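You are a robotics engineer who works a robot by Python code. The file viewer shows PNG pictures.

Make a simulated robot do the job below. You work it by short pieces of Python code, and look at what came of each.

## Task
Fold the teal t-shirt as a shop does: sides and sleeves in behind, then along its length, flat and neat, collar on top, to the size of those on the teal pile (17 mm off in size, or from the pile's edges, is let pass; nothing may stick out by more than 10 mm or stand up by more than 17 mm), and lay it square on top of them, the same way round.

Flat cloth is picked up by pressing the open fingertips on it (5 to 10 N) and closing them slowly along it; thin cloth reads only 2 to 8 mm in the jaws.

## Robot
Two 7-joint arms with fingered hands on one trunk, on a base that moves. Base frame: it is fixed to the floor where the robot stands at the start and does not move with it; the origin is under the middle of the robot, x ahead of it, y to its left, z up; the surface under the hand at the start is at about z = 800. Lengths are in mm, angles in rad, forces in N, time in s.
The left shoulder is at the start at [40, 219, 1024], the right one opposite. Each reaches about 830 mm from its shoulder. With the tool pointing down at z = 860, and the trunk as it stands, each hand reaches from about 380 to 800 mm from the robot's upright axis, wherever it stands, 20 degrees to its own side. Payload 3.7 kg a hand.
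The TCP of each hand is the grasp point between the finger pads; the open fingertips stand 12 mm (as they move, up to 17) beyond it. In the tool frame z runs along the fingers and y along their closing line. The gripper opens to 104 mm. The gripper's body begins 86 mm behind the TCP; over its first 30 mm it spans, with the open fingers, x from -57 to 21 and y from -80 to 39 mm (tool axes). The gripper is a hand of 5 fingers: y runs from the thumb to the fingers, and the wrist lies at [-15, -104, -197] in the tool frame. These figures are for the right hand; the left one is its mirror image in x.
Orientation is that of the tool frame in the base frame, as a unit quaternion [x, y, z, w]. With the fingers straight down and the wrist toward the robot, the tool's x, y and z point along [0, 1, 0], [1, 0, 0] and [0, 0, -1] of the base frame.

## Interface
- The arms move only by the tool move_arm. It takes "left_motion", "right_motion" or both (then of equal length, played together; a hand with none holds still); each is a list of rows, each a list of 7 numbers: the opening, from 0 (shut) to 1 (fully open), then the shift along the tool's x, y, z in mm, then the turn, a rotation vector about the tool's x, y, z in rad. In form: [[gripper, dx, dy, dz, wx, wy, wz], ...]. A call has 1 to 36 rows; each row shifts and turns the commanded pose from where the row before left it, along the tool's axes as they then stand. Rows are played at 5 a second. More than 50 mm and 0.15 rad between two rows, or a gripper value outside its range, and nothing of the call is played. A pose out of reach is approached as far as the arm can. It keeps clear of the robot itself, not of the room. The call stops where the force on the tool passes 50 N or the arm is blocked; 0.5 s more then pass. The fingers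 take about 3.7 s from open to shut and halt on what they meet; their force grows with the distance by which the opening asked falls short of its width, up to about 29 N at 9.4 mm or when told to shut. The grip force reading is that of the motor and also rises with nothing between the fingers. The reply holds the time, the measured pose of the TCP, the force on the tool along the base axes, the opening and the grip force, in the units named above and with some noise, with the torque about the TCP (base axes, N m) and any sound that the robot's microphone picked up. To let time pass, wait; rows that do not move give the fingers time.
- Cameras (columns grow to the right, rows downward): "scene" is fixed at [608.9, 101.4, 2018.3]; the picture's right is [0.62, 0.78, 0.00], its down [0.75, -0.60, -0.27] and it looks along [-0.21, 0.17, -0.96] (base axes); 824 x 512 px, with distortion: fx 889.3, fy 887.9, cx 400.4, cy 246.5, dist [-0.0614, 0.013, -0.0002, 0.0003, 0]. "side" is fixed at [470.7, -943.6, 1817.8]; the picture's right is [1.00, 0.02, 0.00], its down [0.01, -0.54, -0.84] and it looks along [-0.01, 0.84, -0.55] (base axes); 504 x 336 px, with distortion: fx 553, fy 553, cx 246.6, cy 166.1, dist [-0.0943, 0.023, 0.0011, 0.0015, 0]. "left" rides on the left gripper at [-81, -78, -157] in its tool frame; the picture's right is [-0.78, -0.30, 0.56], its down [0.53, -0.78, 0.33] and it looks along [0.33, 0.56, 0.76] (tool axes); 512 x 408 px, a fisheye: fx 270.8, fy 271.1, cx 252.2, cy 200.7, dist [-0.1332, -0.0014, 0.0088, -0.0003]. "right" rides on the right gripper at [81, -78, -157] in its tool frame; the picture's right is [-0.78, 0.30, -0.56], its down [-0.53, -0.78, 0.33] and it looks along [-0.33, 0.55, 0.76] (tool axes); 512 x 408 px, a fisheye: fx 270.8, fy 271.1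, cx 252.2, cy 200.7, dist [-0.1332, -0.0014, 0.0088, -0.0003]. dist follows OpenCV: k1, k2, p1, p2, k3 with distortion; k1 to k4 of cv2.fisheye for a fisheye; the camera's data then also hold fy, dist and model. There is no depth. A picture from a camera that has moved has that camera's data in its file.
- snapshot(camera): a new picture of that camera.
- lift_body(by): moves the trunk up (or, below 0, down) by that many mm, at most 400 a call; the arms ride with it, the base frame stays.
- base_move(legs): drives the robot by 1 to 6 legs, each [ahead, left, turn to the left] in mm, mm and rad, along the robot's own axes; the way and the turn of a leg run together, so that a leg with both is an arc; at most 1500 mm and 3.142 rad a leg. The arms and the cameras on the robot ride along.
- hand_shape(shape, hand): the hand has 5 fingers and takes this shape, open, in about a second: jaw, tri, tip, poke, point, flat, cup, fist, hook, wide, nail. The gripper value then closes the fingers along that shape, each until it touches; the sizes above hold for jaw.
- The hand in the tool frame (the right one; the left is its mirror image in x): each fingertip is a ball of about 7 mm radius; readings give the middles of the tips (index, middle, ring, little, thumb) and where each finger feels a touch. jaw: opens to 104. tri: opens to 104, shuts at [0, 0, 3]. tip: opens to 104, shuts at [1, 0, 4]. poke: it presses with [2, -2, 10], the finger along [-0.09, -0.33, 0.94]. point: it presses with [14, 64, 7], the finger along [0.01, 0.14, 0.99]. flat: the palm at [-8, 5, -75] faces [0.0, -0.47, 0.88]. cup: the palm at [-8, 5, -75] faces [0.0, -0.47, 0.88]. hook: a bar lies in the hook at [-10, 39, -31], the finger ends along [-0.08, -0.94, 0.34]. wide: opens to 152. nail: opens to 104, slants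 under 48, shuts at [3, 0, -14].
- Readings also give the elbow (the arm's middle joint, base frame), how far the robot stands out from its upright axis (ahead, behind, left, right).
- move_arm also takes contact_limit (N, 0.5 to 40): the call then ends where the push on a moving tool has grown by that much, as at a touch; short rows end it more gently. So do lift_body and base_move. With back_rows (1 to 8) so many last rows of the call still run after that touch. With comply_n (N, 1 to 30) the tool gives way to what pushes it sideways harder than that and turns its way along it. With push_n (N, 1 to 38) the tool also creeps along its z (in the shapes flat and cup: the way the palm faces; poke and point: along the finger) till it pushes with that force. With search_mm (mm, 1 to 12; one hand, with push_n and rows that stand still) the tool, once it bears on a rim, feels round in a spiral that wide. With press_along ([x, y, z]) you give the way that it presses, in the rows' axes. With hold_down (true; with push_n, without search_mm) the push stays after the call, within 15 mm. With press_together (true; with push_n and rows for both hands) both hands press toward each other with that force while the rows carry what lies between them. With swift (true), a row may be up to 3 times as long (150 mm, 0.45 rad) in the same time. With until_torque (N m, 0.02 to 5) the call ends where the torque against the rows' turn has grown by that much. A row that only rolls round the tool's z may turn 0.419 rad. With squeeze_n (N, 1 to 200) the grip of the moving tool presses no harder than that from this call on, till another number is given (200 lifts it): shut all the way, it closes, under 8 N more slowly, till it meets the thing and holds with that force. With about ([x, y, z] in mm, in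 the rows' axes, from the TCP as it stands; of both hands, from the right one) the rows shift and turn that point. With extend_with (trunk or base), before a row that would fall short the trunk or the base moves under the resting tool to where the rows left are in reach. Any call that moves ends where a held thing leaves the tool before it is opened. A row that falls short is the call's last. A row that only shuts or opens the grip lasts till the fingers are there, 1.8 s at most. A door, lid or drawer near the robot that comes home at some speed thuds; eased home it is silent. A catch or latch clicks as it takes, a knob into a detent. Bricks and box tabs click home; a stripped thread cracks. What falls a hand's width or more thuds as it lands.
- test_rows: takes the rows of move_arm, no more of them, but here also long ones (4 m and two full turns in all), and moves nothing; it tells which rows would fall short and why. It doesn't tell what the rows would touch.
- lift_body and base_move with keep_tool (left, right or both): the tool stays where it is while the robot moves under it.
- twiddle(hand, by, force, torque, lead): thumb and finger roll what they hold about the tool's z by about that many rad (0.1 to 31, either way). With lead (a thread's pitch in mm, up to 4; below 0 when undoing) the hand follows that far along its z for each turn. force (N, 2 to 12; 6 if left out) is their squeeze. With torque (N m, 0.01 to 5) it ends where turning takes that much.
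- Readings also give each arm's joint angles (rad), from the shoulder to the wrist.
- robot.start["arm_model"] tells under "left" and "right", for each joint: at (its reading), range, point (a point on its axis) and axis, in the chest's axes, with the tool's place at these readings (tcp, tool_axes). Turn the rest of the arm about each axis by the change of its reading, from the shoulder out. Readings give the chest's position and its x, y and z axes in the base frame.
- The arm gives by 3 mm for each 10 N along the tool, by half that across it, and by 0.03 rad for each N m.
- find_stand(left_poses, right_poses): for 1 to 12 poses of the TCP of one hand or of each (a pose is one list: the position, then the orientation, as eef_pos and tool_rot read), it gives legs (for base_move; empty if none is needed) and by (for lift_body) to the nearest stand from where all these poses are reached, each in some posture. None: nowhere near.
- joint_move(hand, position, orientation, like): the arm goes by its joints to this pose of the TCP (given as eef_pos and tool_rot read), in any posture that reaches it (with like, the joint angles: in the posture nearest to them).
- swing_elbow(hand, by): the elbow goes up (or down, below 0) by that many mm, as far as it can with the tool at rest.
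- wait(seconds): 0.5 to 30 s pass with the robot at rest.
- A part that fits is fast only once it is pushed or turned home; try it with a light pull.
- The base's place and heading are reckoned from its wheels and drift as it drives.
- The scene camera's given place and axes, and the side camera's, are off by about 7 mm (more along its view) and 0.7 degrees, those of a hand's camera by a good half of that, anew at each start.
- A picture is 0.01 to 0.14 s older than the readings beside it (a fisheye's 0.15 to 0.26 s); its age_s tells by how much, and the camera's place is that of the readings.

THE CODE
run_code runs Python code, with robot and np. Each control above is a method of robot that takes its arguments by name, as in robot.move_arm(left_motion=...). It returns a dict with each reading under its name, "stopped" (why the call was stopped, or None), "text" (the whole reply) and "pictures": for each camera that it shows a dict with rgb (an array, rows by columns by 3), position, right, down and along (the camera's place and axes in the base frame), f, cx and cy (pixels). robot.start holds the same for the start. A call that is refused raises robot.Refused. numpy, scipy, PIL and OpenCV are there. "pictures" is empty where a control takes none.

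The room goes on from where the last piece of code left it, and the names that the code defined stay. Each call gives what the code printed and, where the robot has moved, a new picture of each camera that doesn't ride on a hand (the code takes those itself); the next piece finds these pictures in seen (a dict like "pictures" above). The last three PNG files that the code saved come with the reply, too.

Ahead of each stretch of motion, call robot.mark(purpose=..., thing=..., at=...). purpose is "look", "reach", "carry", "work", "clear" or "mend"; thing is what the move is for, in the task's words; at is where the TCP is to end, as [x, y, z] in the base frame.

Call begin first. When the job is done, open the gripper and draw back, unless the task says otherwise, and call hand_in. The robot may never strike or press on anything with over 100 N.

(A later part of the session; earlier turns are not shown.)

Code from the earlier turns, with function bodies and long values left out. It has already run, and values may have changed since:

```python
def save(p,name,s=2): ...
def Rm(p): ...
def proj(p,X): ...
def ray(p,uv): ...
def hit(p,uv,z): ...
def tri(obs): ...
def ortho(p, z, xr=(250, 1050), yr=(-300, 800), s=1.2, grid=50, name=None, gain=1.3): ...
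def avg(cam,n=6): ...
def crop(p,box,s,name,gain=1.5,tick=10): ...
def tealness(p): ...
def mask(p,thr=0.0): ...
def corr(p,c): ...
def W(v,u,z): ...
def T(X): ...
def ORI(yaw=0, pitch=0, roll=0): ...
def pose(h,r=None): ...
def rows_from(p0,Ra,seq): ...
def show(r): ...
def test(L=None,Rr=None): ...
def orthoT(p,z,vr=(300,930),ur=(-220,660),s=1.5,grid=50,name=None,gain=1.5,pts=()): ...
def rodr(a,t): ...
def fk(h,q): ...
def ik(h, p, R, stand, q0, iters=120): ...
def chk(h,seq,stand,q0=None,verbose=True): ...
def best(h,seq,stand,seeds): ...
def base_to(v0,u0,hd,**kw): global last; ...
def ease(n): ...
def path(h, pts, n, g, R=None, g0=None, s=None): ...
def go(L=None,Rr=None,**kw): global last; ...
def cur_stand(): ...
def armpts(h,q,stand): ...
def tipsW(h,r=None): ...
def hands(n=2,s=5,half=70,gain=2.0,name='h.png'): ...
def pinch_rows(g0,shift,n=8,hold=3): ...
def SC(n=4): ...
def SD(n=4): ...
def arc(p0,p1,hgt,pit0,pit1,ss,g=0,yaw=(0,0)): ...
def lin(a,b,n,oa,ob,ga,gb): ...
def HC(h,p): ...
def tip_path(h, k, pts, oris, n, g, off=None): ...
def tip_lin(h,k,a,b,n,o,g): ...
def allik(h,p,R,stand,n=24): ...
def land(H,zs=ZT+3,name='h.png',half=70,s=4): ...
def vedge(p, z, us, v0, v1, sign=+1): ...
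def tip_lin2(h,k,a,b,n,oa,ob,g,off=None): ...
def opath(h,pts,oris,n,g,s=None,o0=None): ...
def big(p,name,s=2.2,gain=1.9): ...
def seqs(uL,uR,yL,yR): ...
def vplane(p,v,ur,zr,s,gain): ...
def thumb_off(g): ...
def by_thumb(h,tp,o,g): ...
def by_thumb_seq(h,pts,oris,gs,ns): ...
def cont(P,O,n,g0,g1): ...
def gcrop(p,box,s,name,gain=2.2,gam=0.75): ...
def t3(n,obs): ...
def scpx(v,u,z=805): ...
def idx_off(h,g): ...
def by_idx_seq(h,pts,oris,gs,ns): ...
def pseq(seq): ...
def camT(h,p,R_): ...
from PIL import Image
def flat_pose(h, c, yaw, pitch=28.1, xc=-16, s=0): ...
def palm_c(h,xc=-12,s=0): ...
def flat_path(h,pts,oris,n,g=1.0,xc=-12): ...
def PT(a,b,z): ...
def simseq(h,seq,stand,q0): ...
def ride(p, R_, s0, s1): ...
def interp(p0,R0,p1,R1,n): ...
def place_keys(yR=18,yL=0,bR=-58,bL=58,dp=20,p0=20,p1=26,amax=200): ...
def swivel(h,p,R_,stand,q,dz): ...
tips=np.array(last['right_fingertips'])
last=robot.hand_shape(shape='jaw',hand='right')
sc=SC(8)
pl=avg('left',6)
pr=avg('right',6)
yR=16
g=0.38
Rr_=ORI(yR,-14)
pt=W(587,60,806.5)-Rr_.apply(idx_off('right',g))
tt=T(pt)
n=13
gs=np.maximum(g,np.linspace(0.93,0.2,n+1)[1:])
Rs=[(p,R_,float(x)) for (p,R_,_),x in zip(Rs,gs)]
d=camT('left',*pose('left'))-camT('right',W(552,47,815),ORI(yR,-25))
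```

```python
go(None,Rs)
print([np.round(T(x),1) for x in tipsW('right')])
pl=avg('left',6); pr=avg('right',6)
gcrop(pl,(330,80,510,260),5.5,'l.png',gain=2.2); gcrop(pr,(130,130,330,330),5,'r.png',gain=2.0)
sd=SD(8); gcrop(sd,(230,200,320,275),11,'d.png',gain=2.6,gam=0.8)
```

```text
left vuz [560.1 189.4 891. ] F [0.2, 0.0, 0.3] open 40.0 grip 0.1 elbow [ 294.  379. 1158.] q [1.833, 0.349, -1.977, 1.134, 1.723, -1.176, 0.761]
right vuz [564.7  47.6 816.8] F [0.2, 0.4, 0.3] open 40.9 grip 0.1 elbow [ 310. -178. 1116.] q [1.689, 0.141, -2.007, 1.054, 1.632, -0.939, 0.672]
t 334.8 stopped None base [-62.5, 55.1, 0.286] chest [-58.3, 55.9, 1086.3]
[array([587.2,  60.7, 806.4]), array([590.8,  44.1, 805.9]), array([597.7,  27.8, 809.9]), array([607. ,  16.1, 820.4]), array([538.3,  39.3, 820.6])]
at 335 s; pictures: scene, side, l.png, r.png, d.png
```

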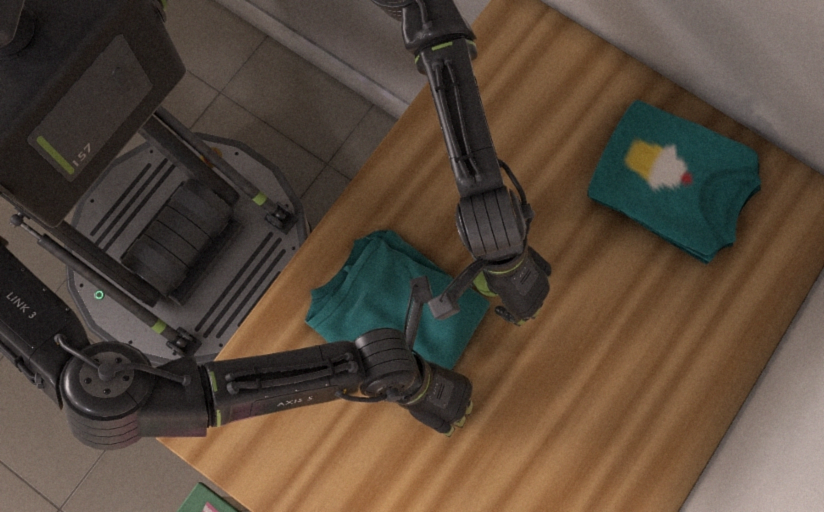

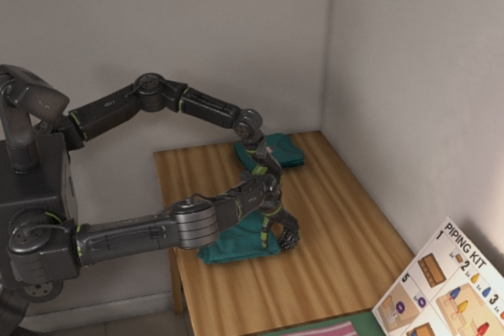

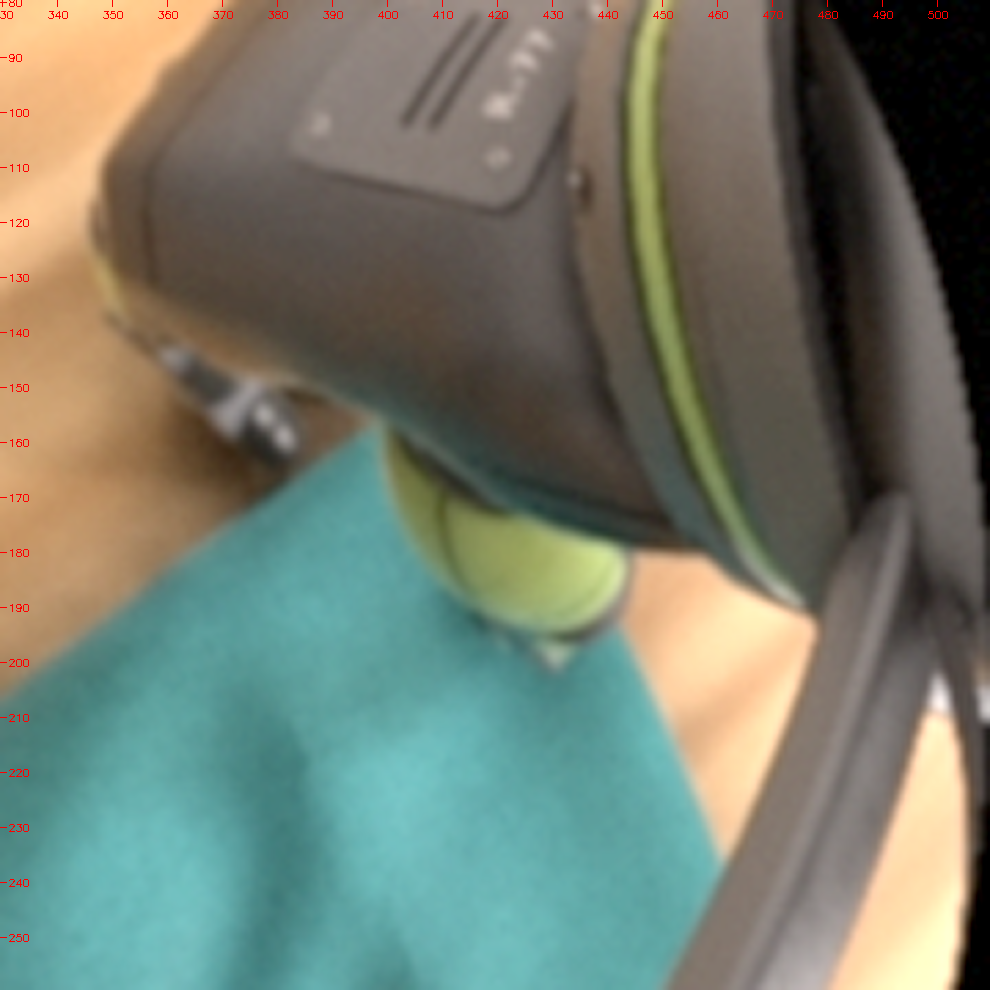

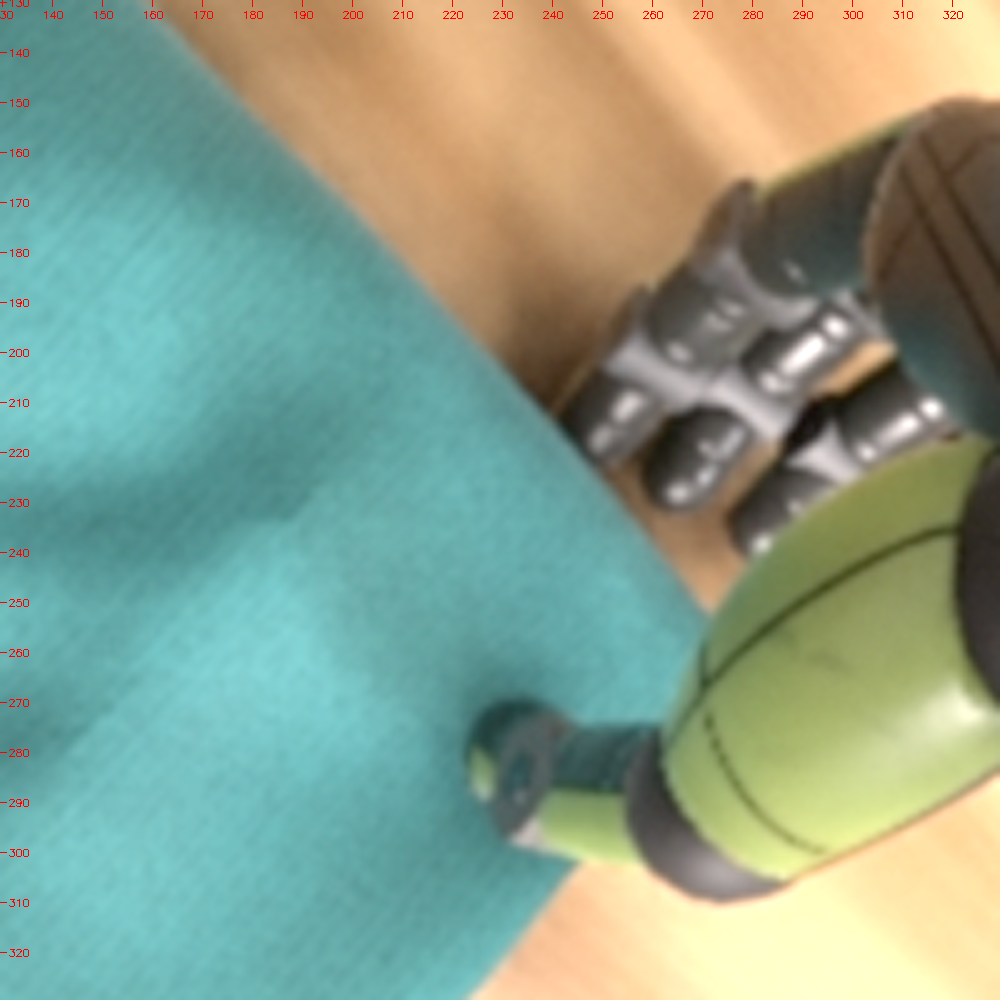

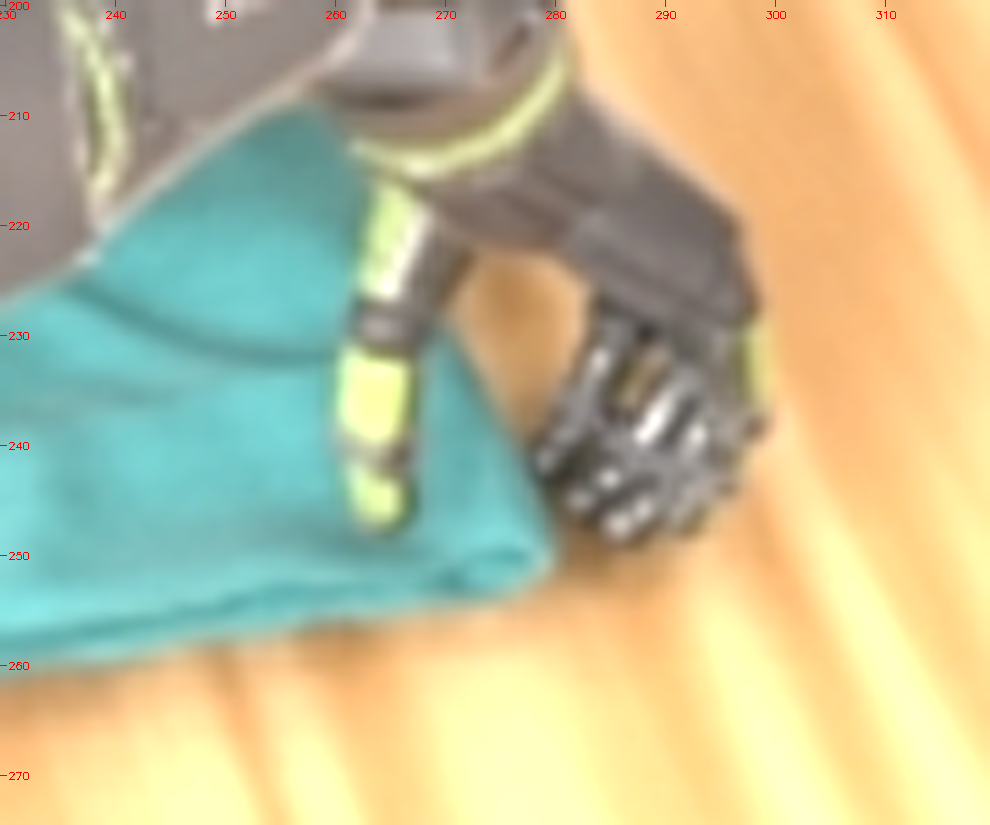

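```python
s=by_idx_seq('right',[(587.2,60.7,806.4),(583,59.7,804.4),(565,55.5,804.6),(554,52.5,806)],[(yR,-14),(yR,-13),(yR,-19),(yR,-25)],[0.38,0.34,0.15,0.0],[2,4,4])
for p,R_,g in s: print(np.round(T(p),1),'thumb',np.round(T(p+R_.apply(thumb_off(g))),1),round(g,2))
s+= [s[-1]]*3
go(None,s,squeeze_n=14)
print([np.round(T(x),1) for x in tipsW('right')])
pl=avg('left',6); pr=avg('right',6)
gcrop(pl,(330,80,510,260),5.5,'l.png',gain=2.2); gcrop(pr,(130,130,330,330),5,'r.png',gain=2.0)
sd=SD(8); gcrop(sd,(230,200,320,275),11,'d.png',gain=2.6,gam=0.8)
```

```text
[563.6  47.8 815.1] thumb [538.   40.5 818.9] 0.36
[562.4  47.5 813.7] thumb [537.8  40.5 817. ] 0.34
[560.4  47.2 813.7] thumb [538.2  40.9 817.1] 0.29
[558.4  46.9 813.6] thumb [538.6  41.2 816.9] 0.24
[556.4  46.6 813.4] thumb [538.9  41.5 816.5] 0.2
[554.4  46.2 813. ] thumb [539.2  41.9 815.8] 0.15
[553.6  46.  813. ] thumb [540.3  42.2 815.5] 0.11
[552.8  45.8 812.9] thumb [541.3  42.5 815. ] 0.08
[552.   45.6 812.7] thumb [542.2  42.8 814.4] 0.04
[551.1  45.4 812.4] thumb [543.1  43.1 813.5] 0.0
left vuz [559.9 189.6 890.9] F [-0.1, -0.1, 0.0] open 40.0 grip 0.1 elbow [ 294.  379. 1158.] q [1.831, 0.349, -1.977, 1.134, 1.723, -1.176, 0.761]
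right vuz [550.8  44.8 813.1] F [0.8, 1.0, 2.7] open 12.5 grip 14.2 elbow [ 312. -146. 1097.] q [1.627, 0.044, -1.943, 0.808, 1.775, -1.162, 0.469]
t 337.8 stopped None base [-62.5, 55.1, 0.286] chest [-58.5, 56.1, 1086.3]
[array([558.8,  52.6, 804.9]), array([562. ,  36. , 805.8]), array([565.9,  20.2, 808.3]), array([576.6,   7. , 819.3]), array([544. ,  44.2, 815.6])]
at 338 s; pictures: scene, side, l.png, r.png, d.png
```

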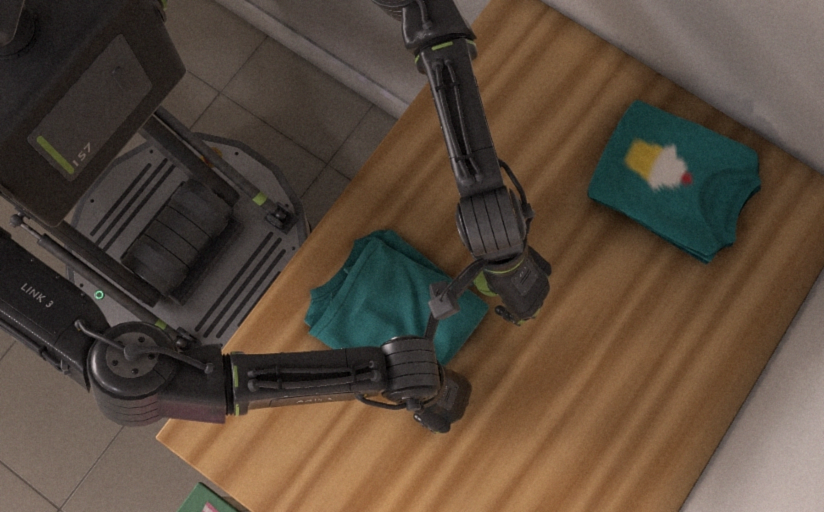

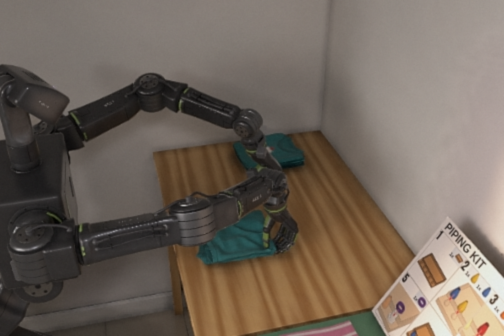

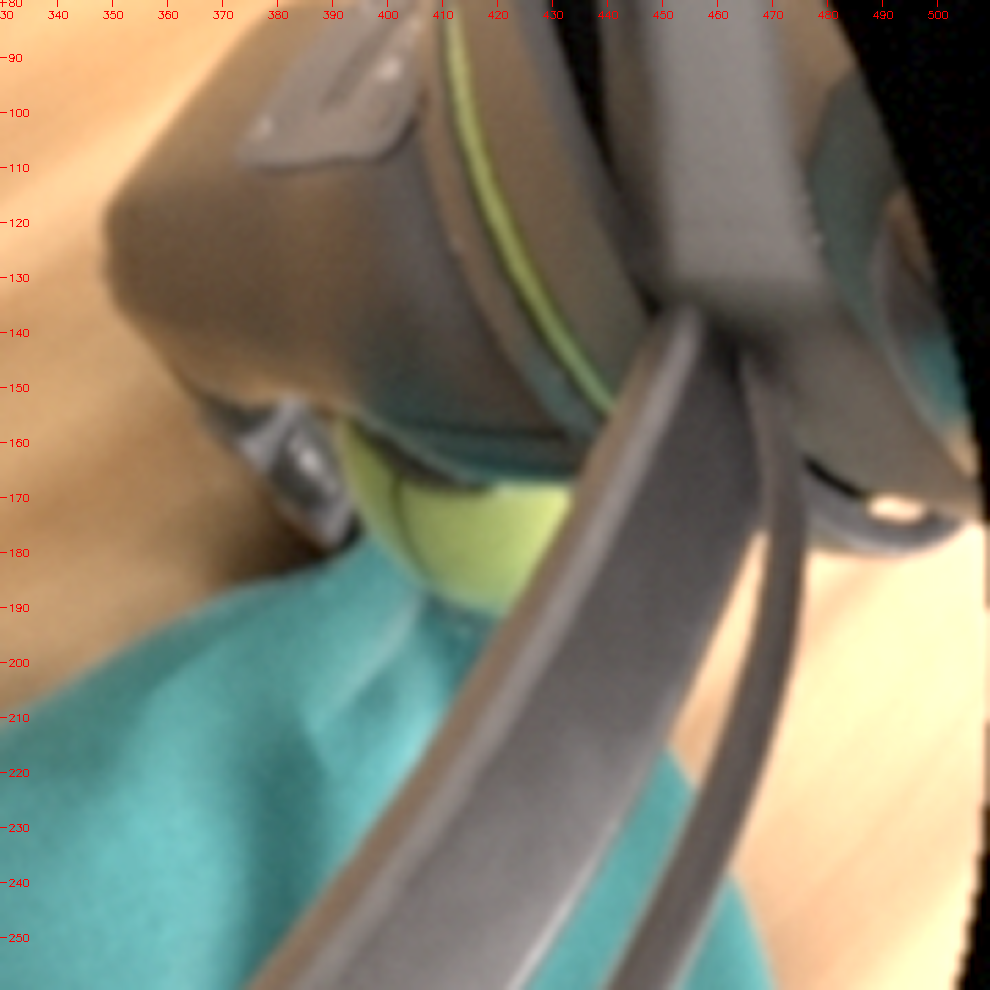

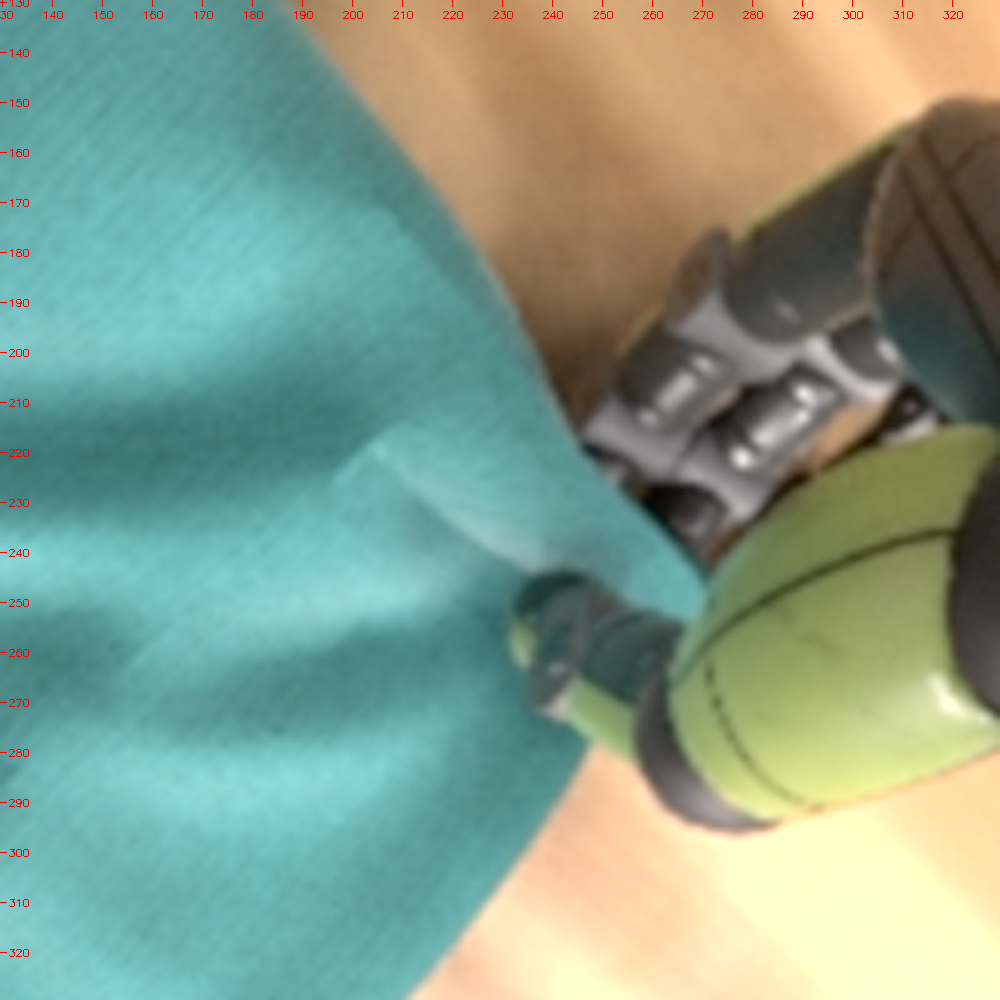

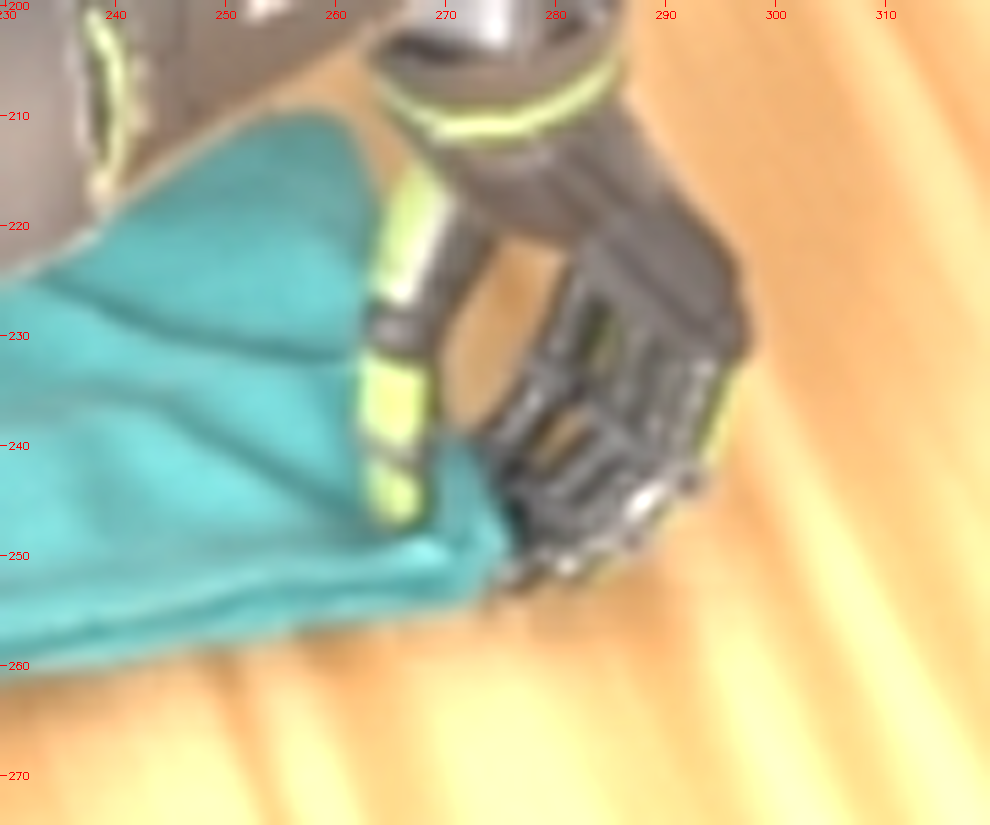

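```python
sc=SC(8); hl=HC('left',pl)
a=np.array(orthoT(sc,808,vr=(330,620),ur=(0,230),s=2.4,grid=20,gain=2.2))
b=np.array(orthoT(hl,808,vr=(330,620),ur=(0,230),s=2.4,grid=20,gain=1.8))
Image.fromarray(np.hstack([a,b])).save('m.png')
g=0.38; Rl_=ORI(0,-14)
pt=W(582,167,806)-Rl_.apply(idx_off('left',g)); tt=T(pt); print(tt, T(pt+Rl_.apply(thumb_off(g))))
n=11
Ls=opath('left',[(tt[0]+2,tt[1]+8,858),(tt[0]+1,tt[1]+1,830),tuple(tt)],[(0,-19),(0,-16),(0,-14)],n,g,o0=(0,-20))
Rs=opath('right',[(553,45,821)],[(yR,-2)],6,0.0,o0=(yR,-25)); Rs+=[Rs[-1]]*(n-6)
Ls=[Ls[0]]*0+Ls
for a,b in zip(Ls,Rs):
    d=camT('left',a[0],a[1])-camT('right',b[0],b[1])
    print(np.round(T(a[0])),np.round(T(b[0])),np.round(d),round(np.linalg.norm(d)))
test(Ls,Rs)
```

```text
[556.95418957 173.         816.16095369] [529.41397547 173.         820.45096619]
[560. 189. 889.] [551.  45. 814.] [ 21. -12.  75.] 78
[560. 188. 884.] [551.  45. 815.] [ 33. -10.  70.] 77
[560. 186. 877.] [552.  45. 817.] [47. -7. 64.] 80
[559. 184. 869.] [552.  45. 819.] [61. -5. 57.] 84
[559. 181. 859.] [553.  45. 820.] [71. -4. 51.] 87
[559. 178. 849.] [553.  45. 821.] [73. -6. 42.] 84
[558. 176. 839.] [553.  45. 821.] [69. -8. 31.] 76
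[558. 174. 830.] [553.  45. 821.] [ 65. -10.  22.] 70
[557. 173. 823.] [553.  45. 821.] [ 62. -11.  14.] 64
[557. 173. 818.] [553.  45. 821.] [ 59. -11.   9.] 61
[557. 173. 816.] [553.  45. 821.] [ 58. -11.   7.] 60
every row is in reach
left fingertips at the last pose, as now bent (base frame): [[512.0, 324.0, 806.0], [507.0, 340.0, 806.0], [504.0, 357.0, 810.0], [503.0, 372.0, 821.0], [459.0, 315.0, 820.0]]
right fingertips at the last pose, as now bent (base frame): [[525.0, 209.0, 817.0], [533.0, 195.0, 817.0], [541.0, 180.0, 819.0], [550.0, 168.0, 832.0], [512.0, 196.0, 819.0]]
at 338 s; pictures: scene, side, m.png
```

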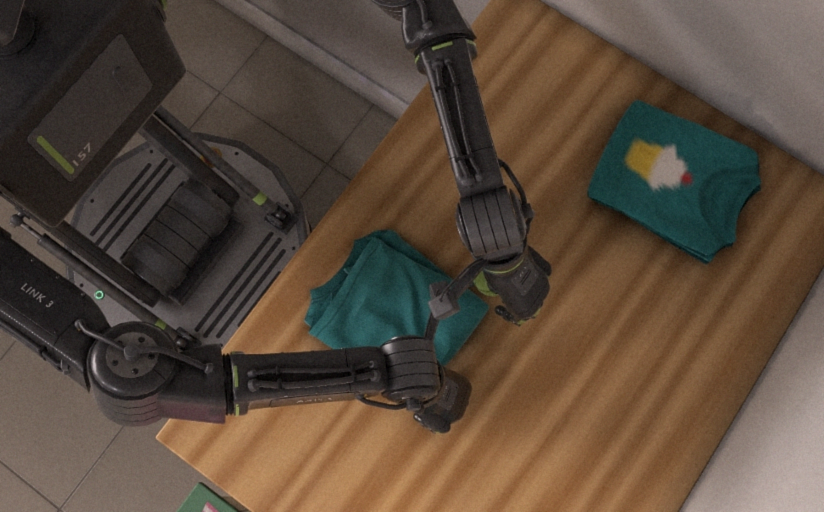

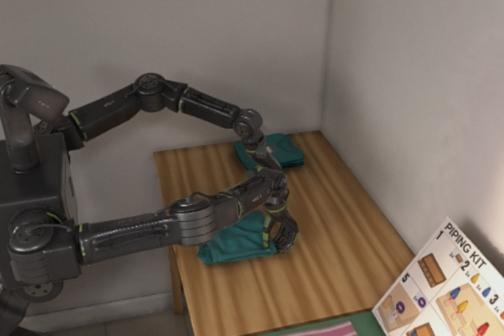

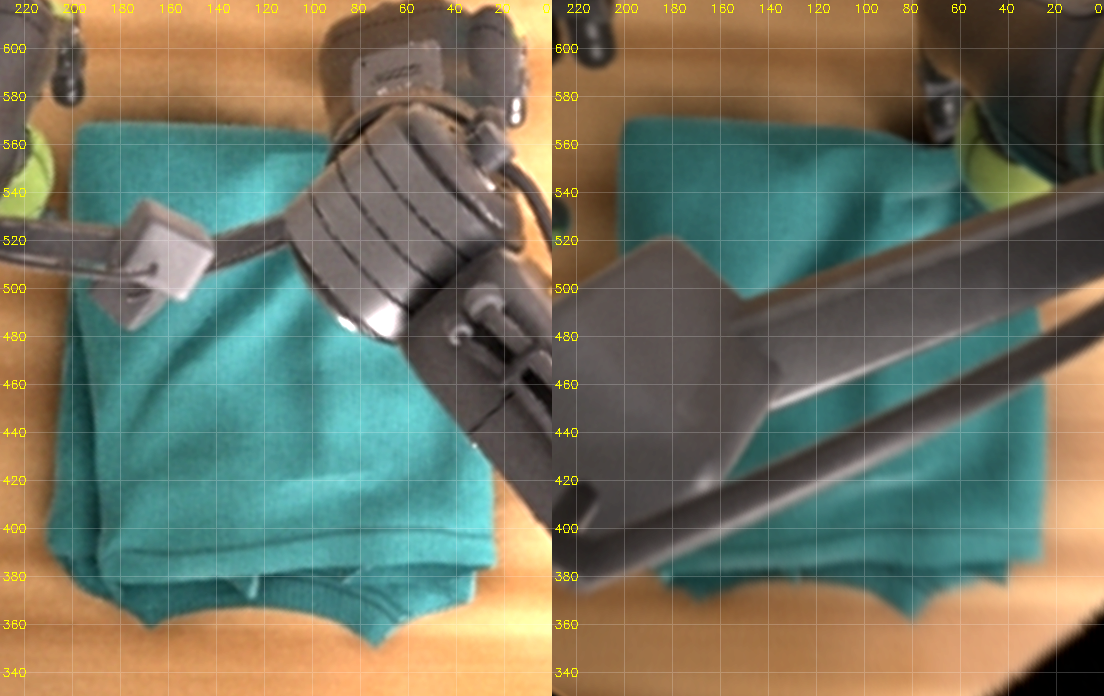

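```python
pt=W(582,165,806)-Rl_.apply(idx_off('left',g:=0.38)); tt=T(pt)
robot.mark(purpose='reach',thing='teal t-shirt (fold edge, left corner)',at=list(map(float,pt)))
Ls=opath('left',[(tt[0]+2,tt[1]+8,858),(tt[0]+1,tt[1]+1,830),tuple(tt)],[(0,-19),(0,-16),(0,-14)],n,g,o0=(0,-20))
go(Ls,Rs)
print([np.round(T(x),1) for x in tipsW('left')])
pl=avg('left',6); pr=avg('right',6)
big(pl,'l.png',s=2); big(pr,'r.png',s=2)
```

```text
left vuz [556.9 170.6 816.8] F [0.1, 0.1, 0.5] open 40.5 grip 0.0 elbow [ 299.  376. 1133.] q [1.754, 0.339, -2.077, 1.26, 1.532, -0.962, 0.993]
right vuz [552.8  45.2 820.3] F [0.1, 0.3, 0.3] open 12.1 grip 14.0 elbow [ 302. -219. 1131.] q [1.744, 0.271, -2.059, 1.391, 1.25, -0.785, 1.082]
t 340.5 stopped None base [-62.5, 55.1, 0.286] chest [-58.5, 55.5, 1086.5]
[array([581.6, 164. , 806.7]), array([582.1, 182.1, 805.9]), array([584.8, 199.3, 809.2]), array([588.2, 212.7, 820.7]), array([528.7, 170.3, 820.4])]
at 340 s; pictures: scene, side, l.png, r.png
```

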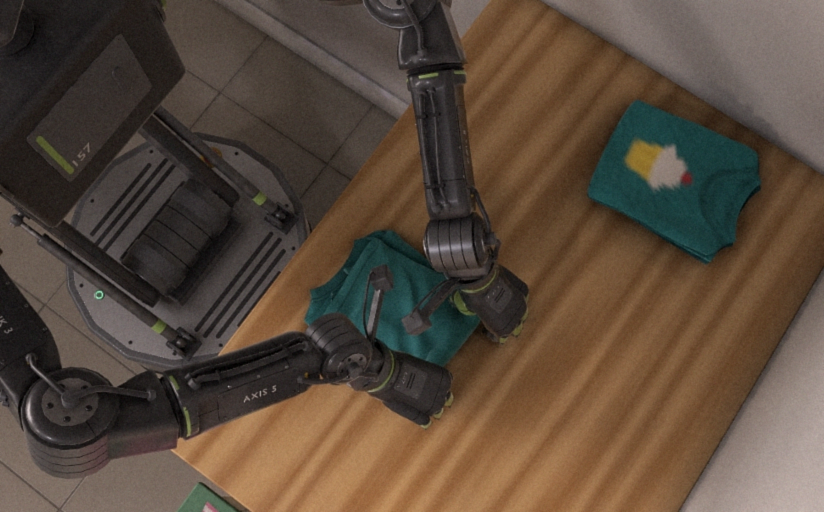

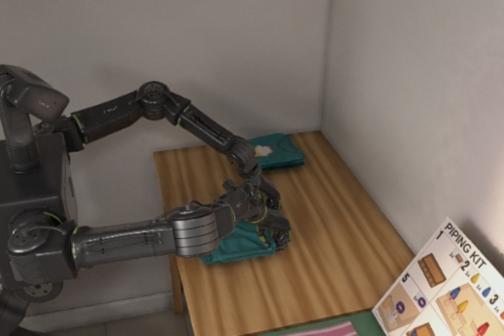

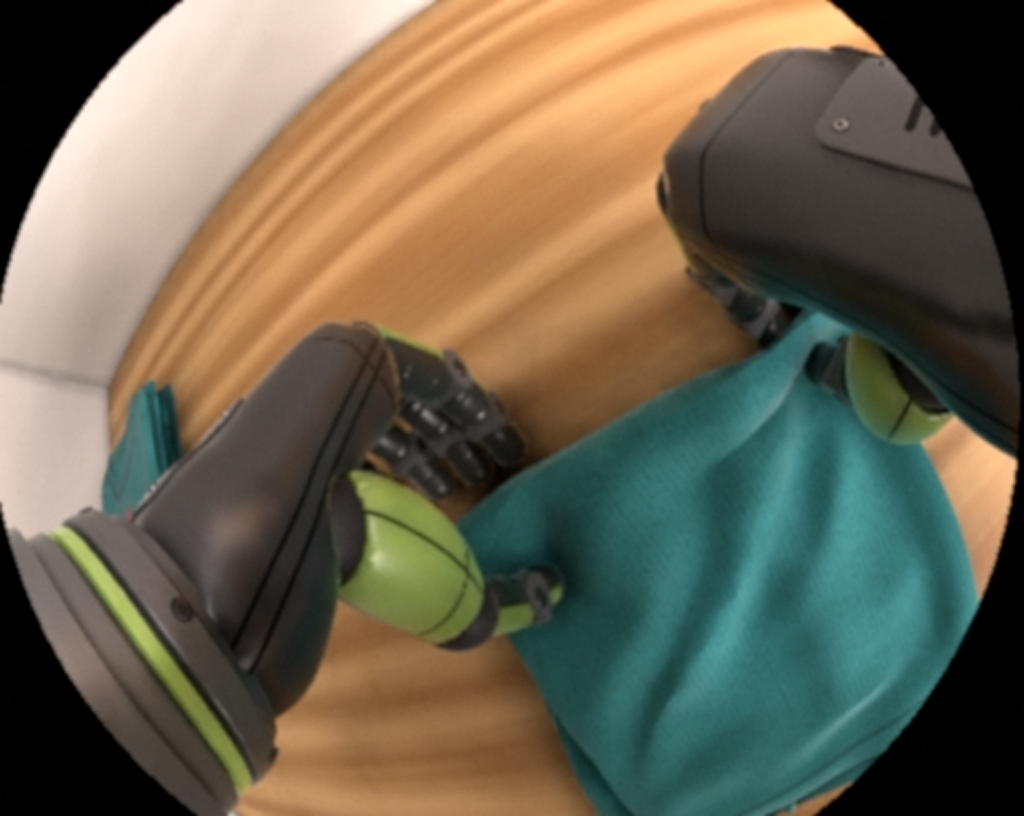

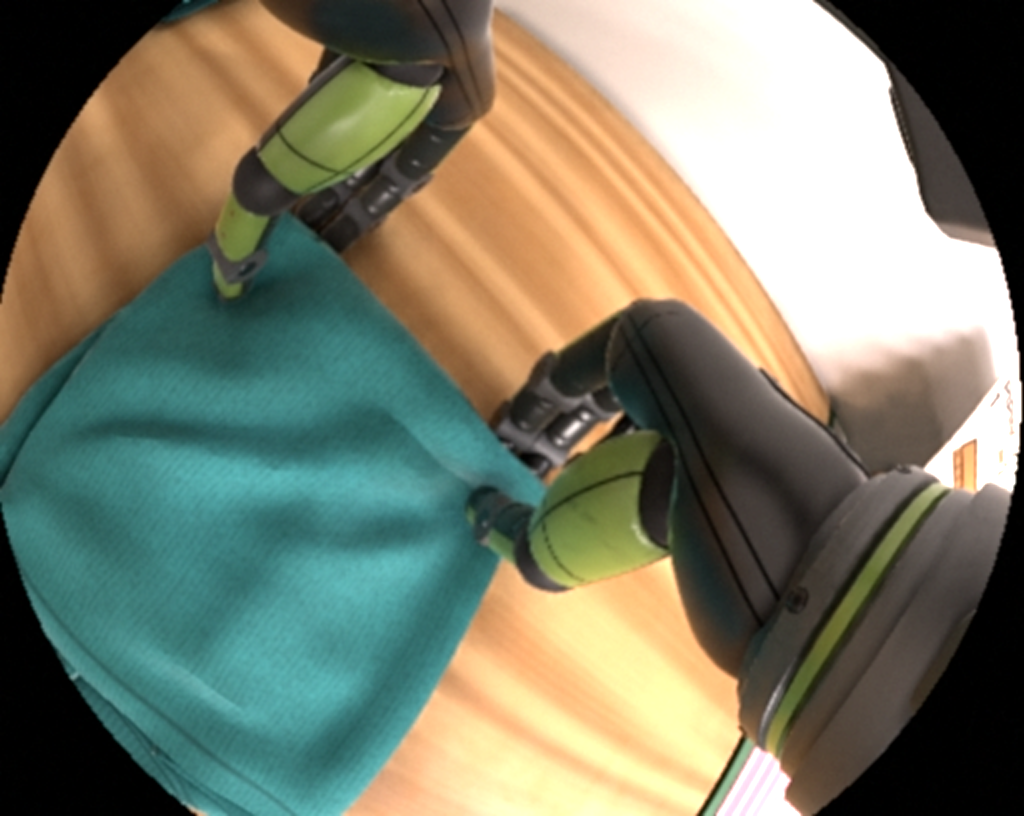

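```python
s=by_idx_seq('left',[(581.6,164.5,806.4),(578,164.5,804.2),(560,164.5,804.4),(549,164.5,805.8)],[(0,-14),(0,-13.5),(0,-19),(0,-25)],[0.38,0.34,0.15,0.0],[2,4,4])
s+= [s[-1]]*3
go(s,None,squeeze_n=14)
print([np.round(T(x),1) for x in tipsW('left')])
pl=avg('left',6); pr=avg('right',6)
big(pl,'l.png',s=2); big(pr,'r.png',s=2)
sc=SC(6); orthoT(sc,808,vr=(330,620),ur=(0,230),s=3,grid=20,gain=2.2,name='o1.png')
```

```text
left vuz [545.  170.2 813.2] F [1.3, -0.5, 4.3] open 11.2 grip 14.4 elbow [ 306.  358. 1116.] q [1.691, 0.284, -2.004, 1.073, 1.714, -1.124, 0.784]
right vuz [552.8  45.1 820.3] F [0.0, 0.5, 0.4] open 12.1 grip 14.5 elbow [ 302. -219. 1131.] q [1.744, 0.269, -2.059, 1.391, 1.25, -0.785, 1.082]
t 343.5 stopped None base [-62.5, 55.1, 0.286] chest [-58.7, 55.5, 1086.3]
[array([555.6, 164.4, 804.1]), array([555.6, 181.6, 805.9]), array([552.3, 198.2, 808.2]), array([559.6, 213.1, 819.3]), array([538.6, 169.1, 814.5])]
at 344 s; pictures: scene, side, l.png, r.png, o1.png
```

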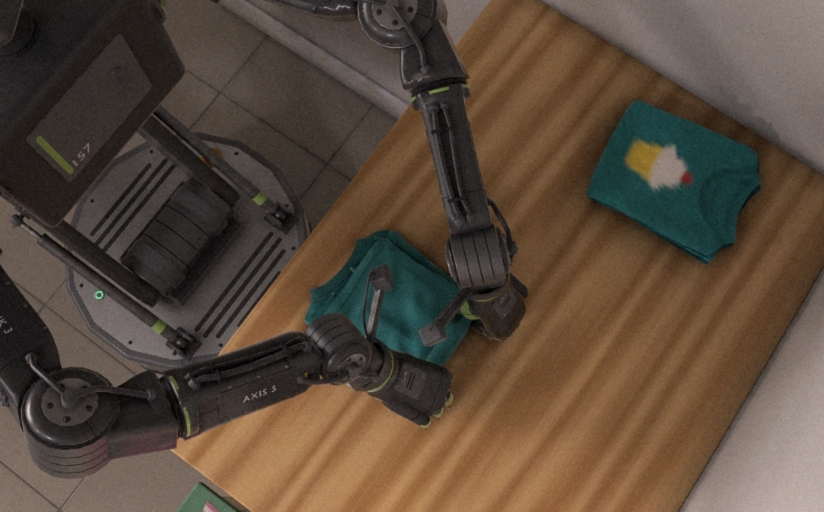

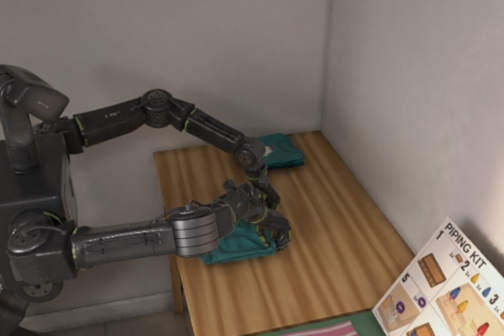

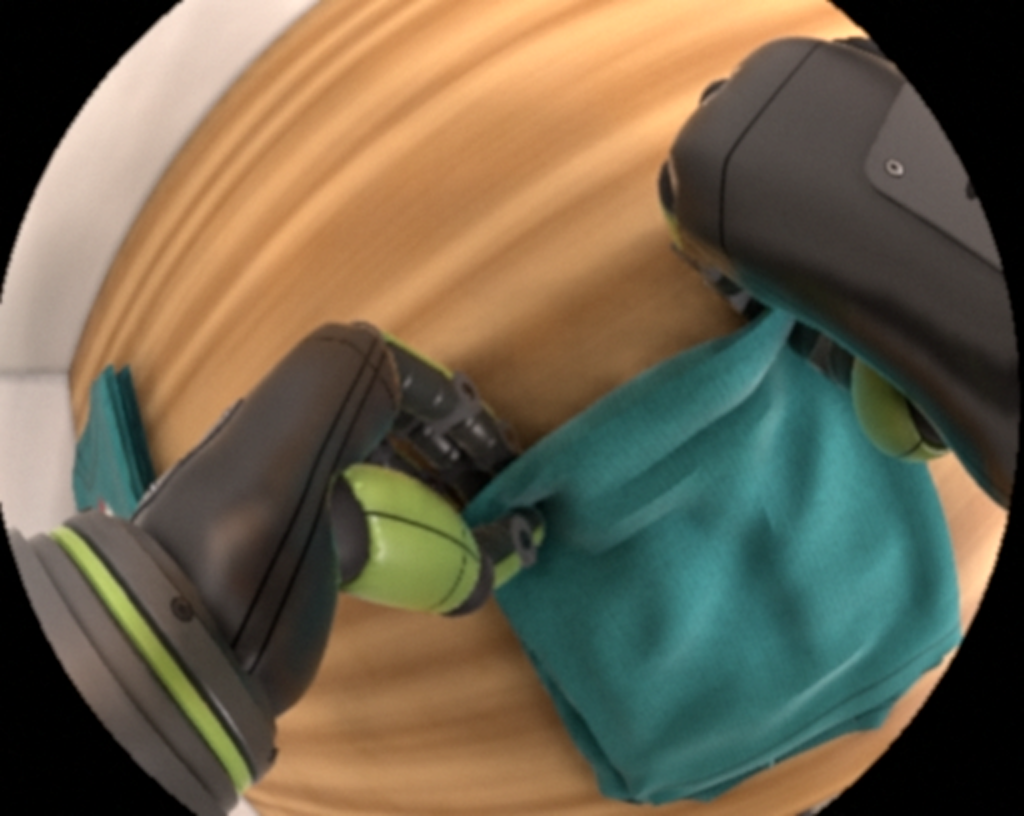

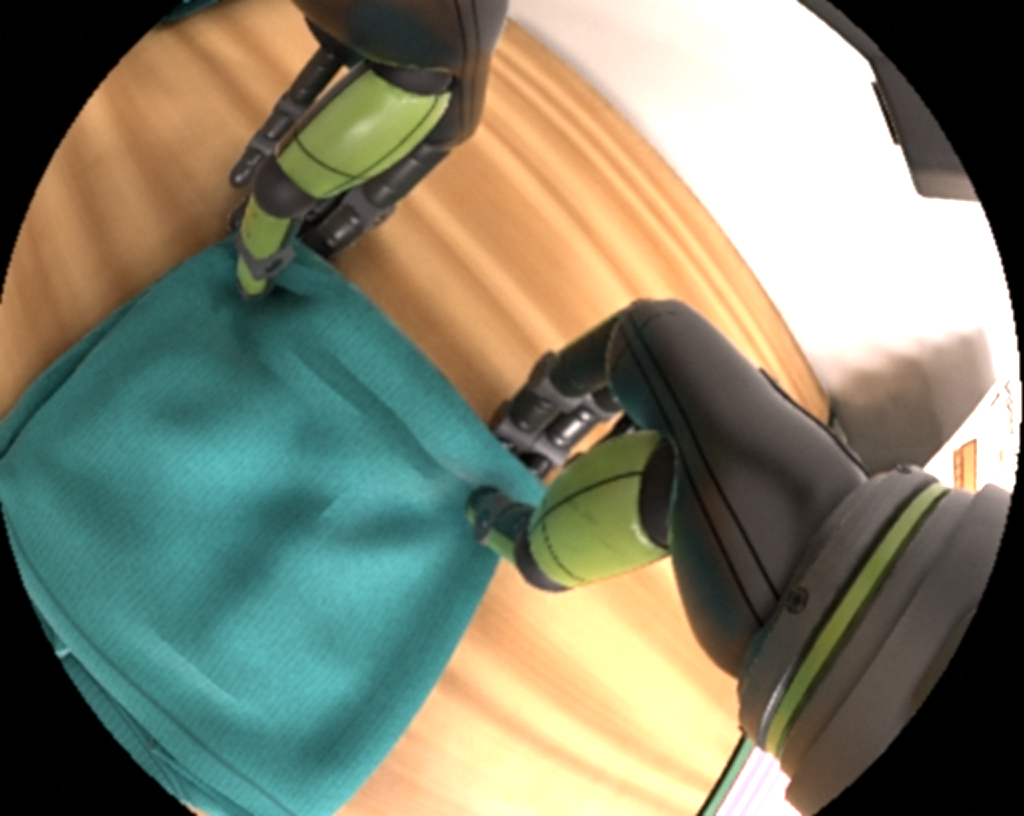

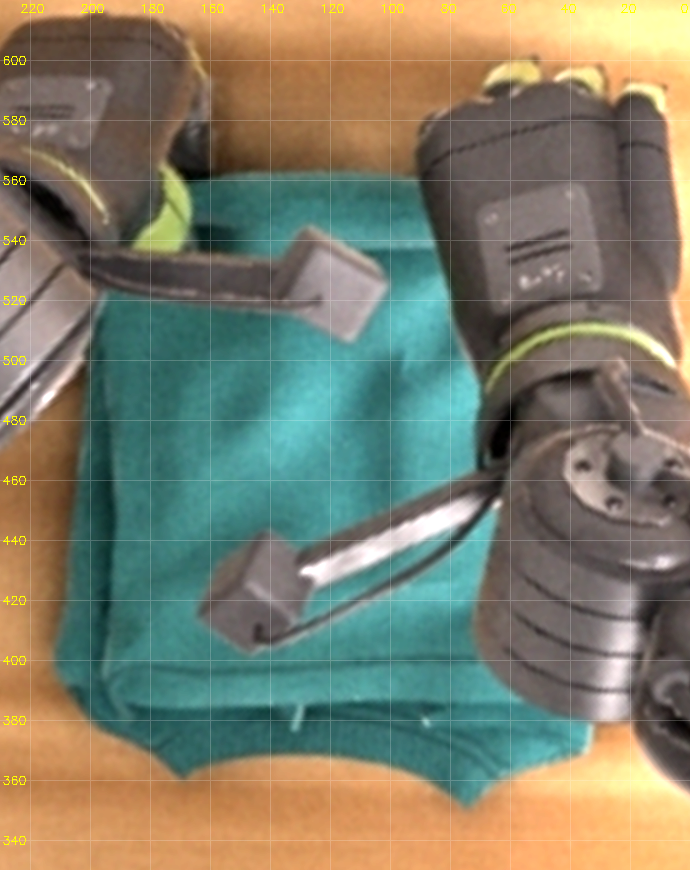

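```python
robot.mark(purpose='carry',thing='teal t-shirt',at=list(map(float,W(490,108,1050))))
n=20
Ls=opath('left',[(535,171,868),(508,172,958),(490,172,1048)],[(0,-20),(0,-11),(0,-2)],n,0.0,o0=(0,-25))
Rs=opath('right',[(540,44.5,873),(511,44,962),(492,44,1052)],[(yR,2),(yR,10),(yR,18)],n,0.0,o0=(yR,-2))
print([round(np.linalg.norm(camT('left',a[0],a[1])-camT('right',b[0],b[1]))) for a,b in zip(Ls,Rs)])
test(Ls,Rs)
go(Ls,Rs)
pl=avg('left',4); pr=avg('right',4)
big(pl,'l.png',s=2); big(pr,'r.png',s=2)
sd=SD(8); gcrop(sd,(170,90,330,280),5,'d.png',gain=2.6,gam=0.8)
```

```text
[82, 81, 81, 81, 81, 80, 80, 79, 79, 78, 77, 76, 76, 75, 74, 74, 73, 73, 73, 73]
every row is in reach
left fingertips at the last pose, as now bent (base frame): [[434.0, 301.0, 1042.0], [429.0, 317.0, 1043.0], [421.0, 332.0, 1045.0], [419.0, 347.0, 1058.0], [415.0, 300.0, 1045.0]]
right fingertips at the last pose, as now bent (base frame): [[468.0, 192.0, 1053.0], [475.0, 178.0, 1053.0], [481.0, 161.0, 1053.0], [487.0, 147.0, 1066.0], [454.0, 178.0, 1050.0]]
left vuz [ 488.9  171.9 1045.6] F [0.2, -0.2, 0.0] open 10.3 grip 14.1 elbow [ 228.  431. 1252.] q [2.222, 0.531, -1.925, 1.686, 1.566, -1.237, 1.154]
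right vuz [ 491.1   44.2 1051.4] F [0.3, 0.3, -0.4] open 12.1 grip 14.0 elbow [ 234. -287. 1245.] q [2.178, 0.499, -1.892, 1.899, 1.119, -1.002, 1.358]
t 347.9 stopped None base [-62.5, 55.1, 0.286] chest [-59.6, 55.3, 1085.6]
at 349 s; pictures: scene, side, l.png, r.png, d.png
```

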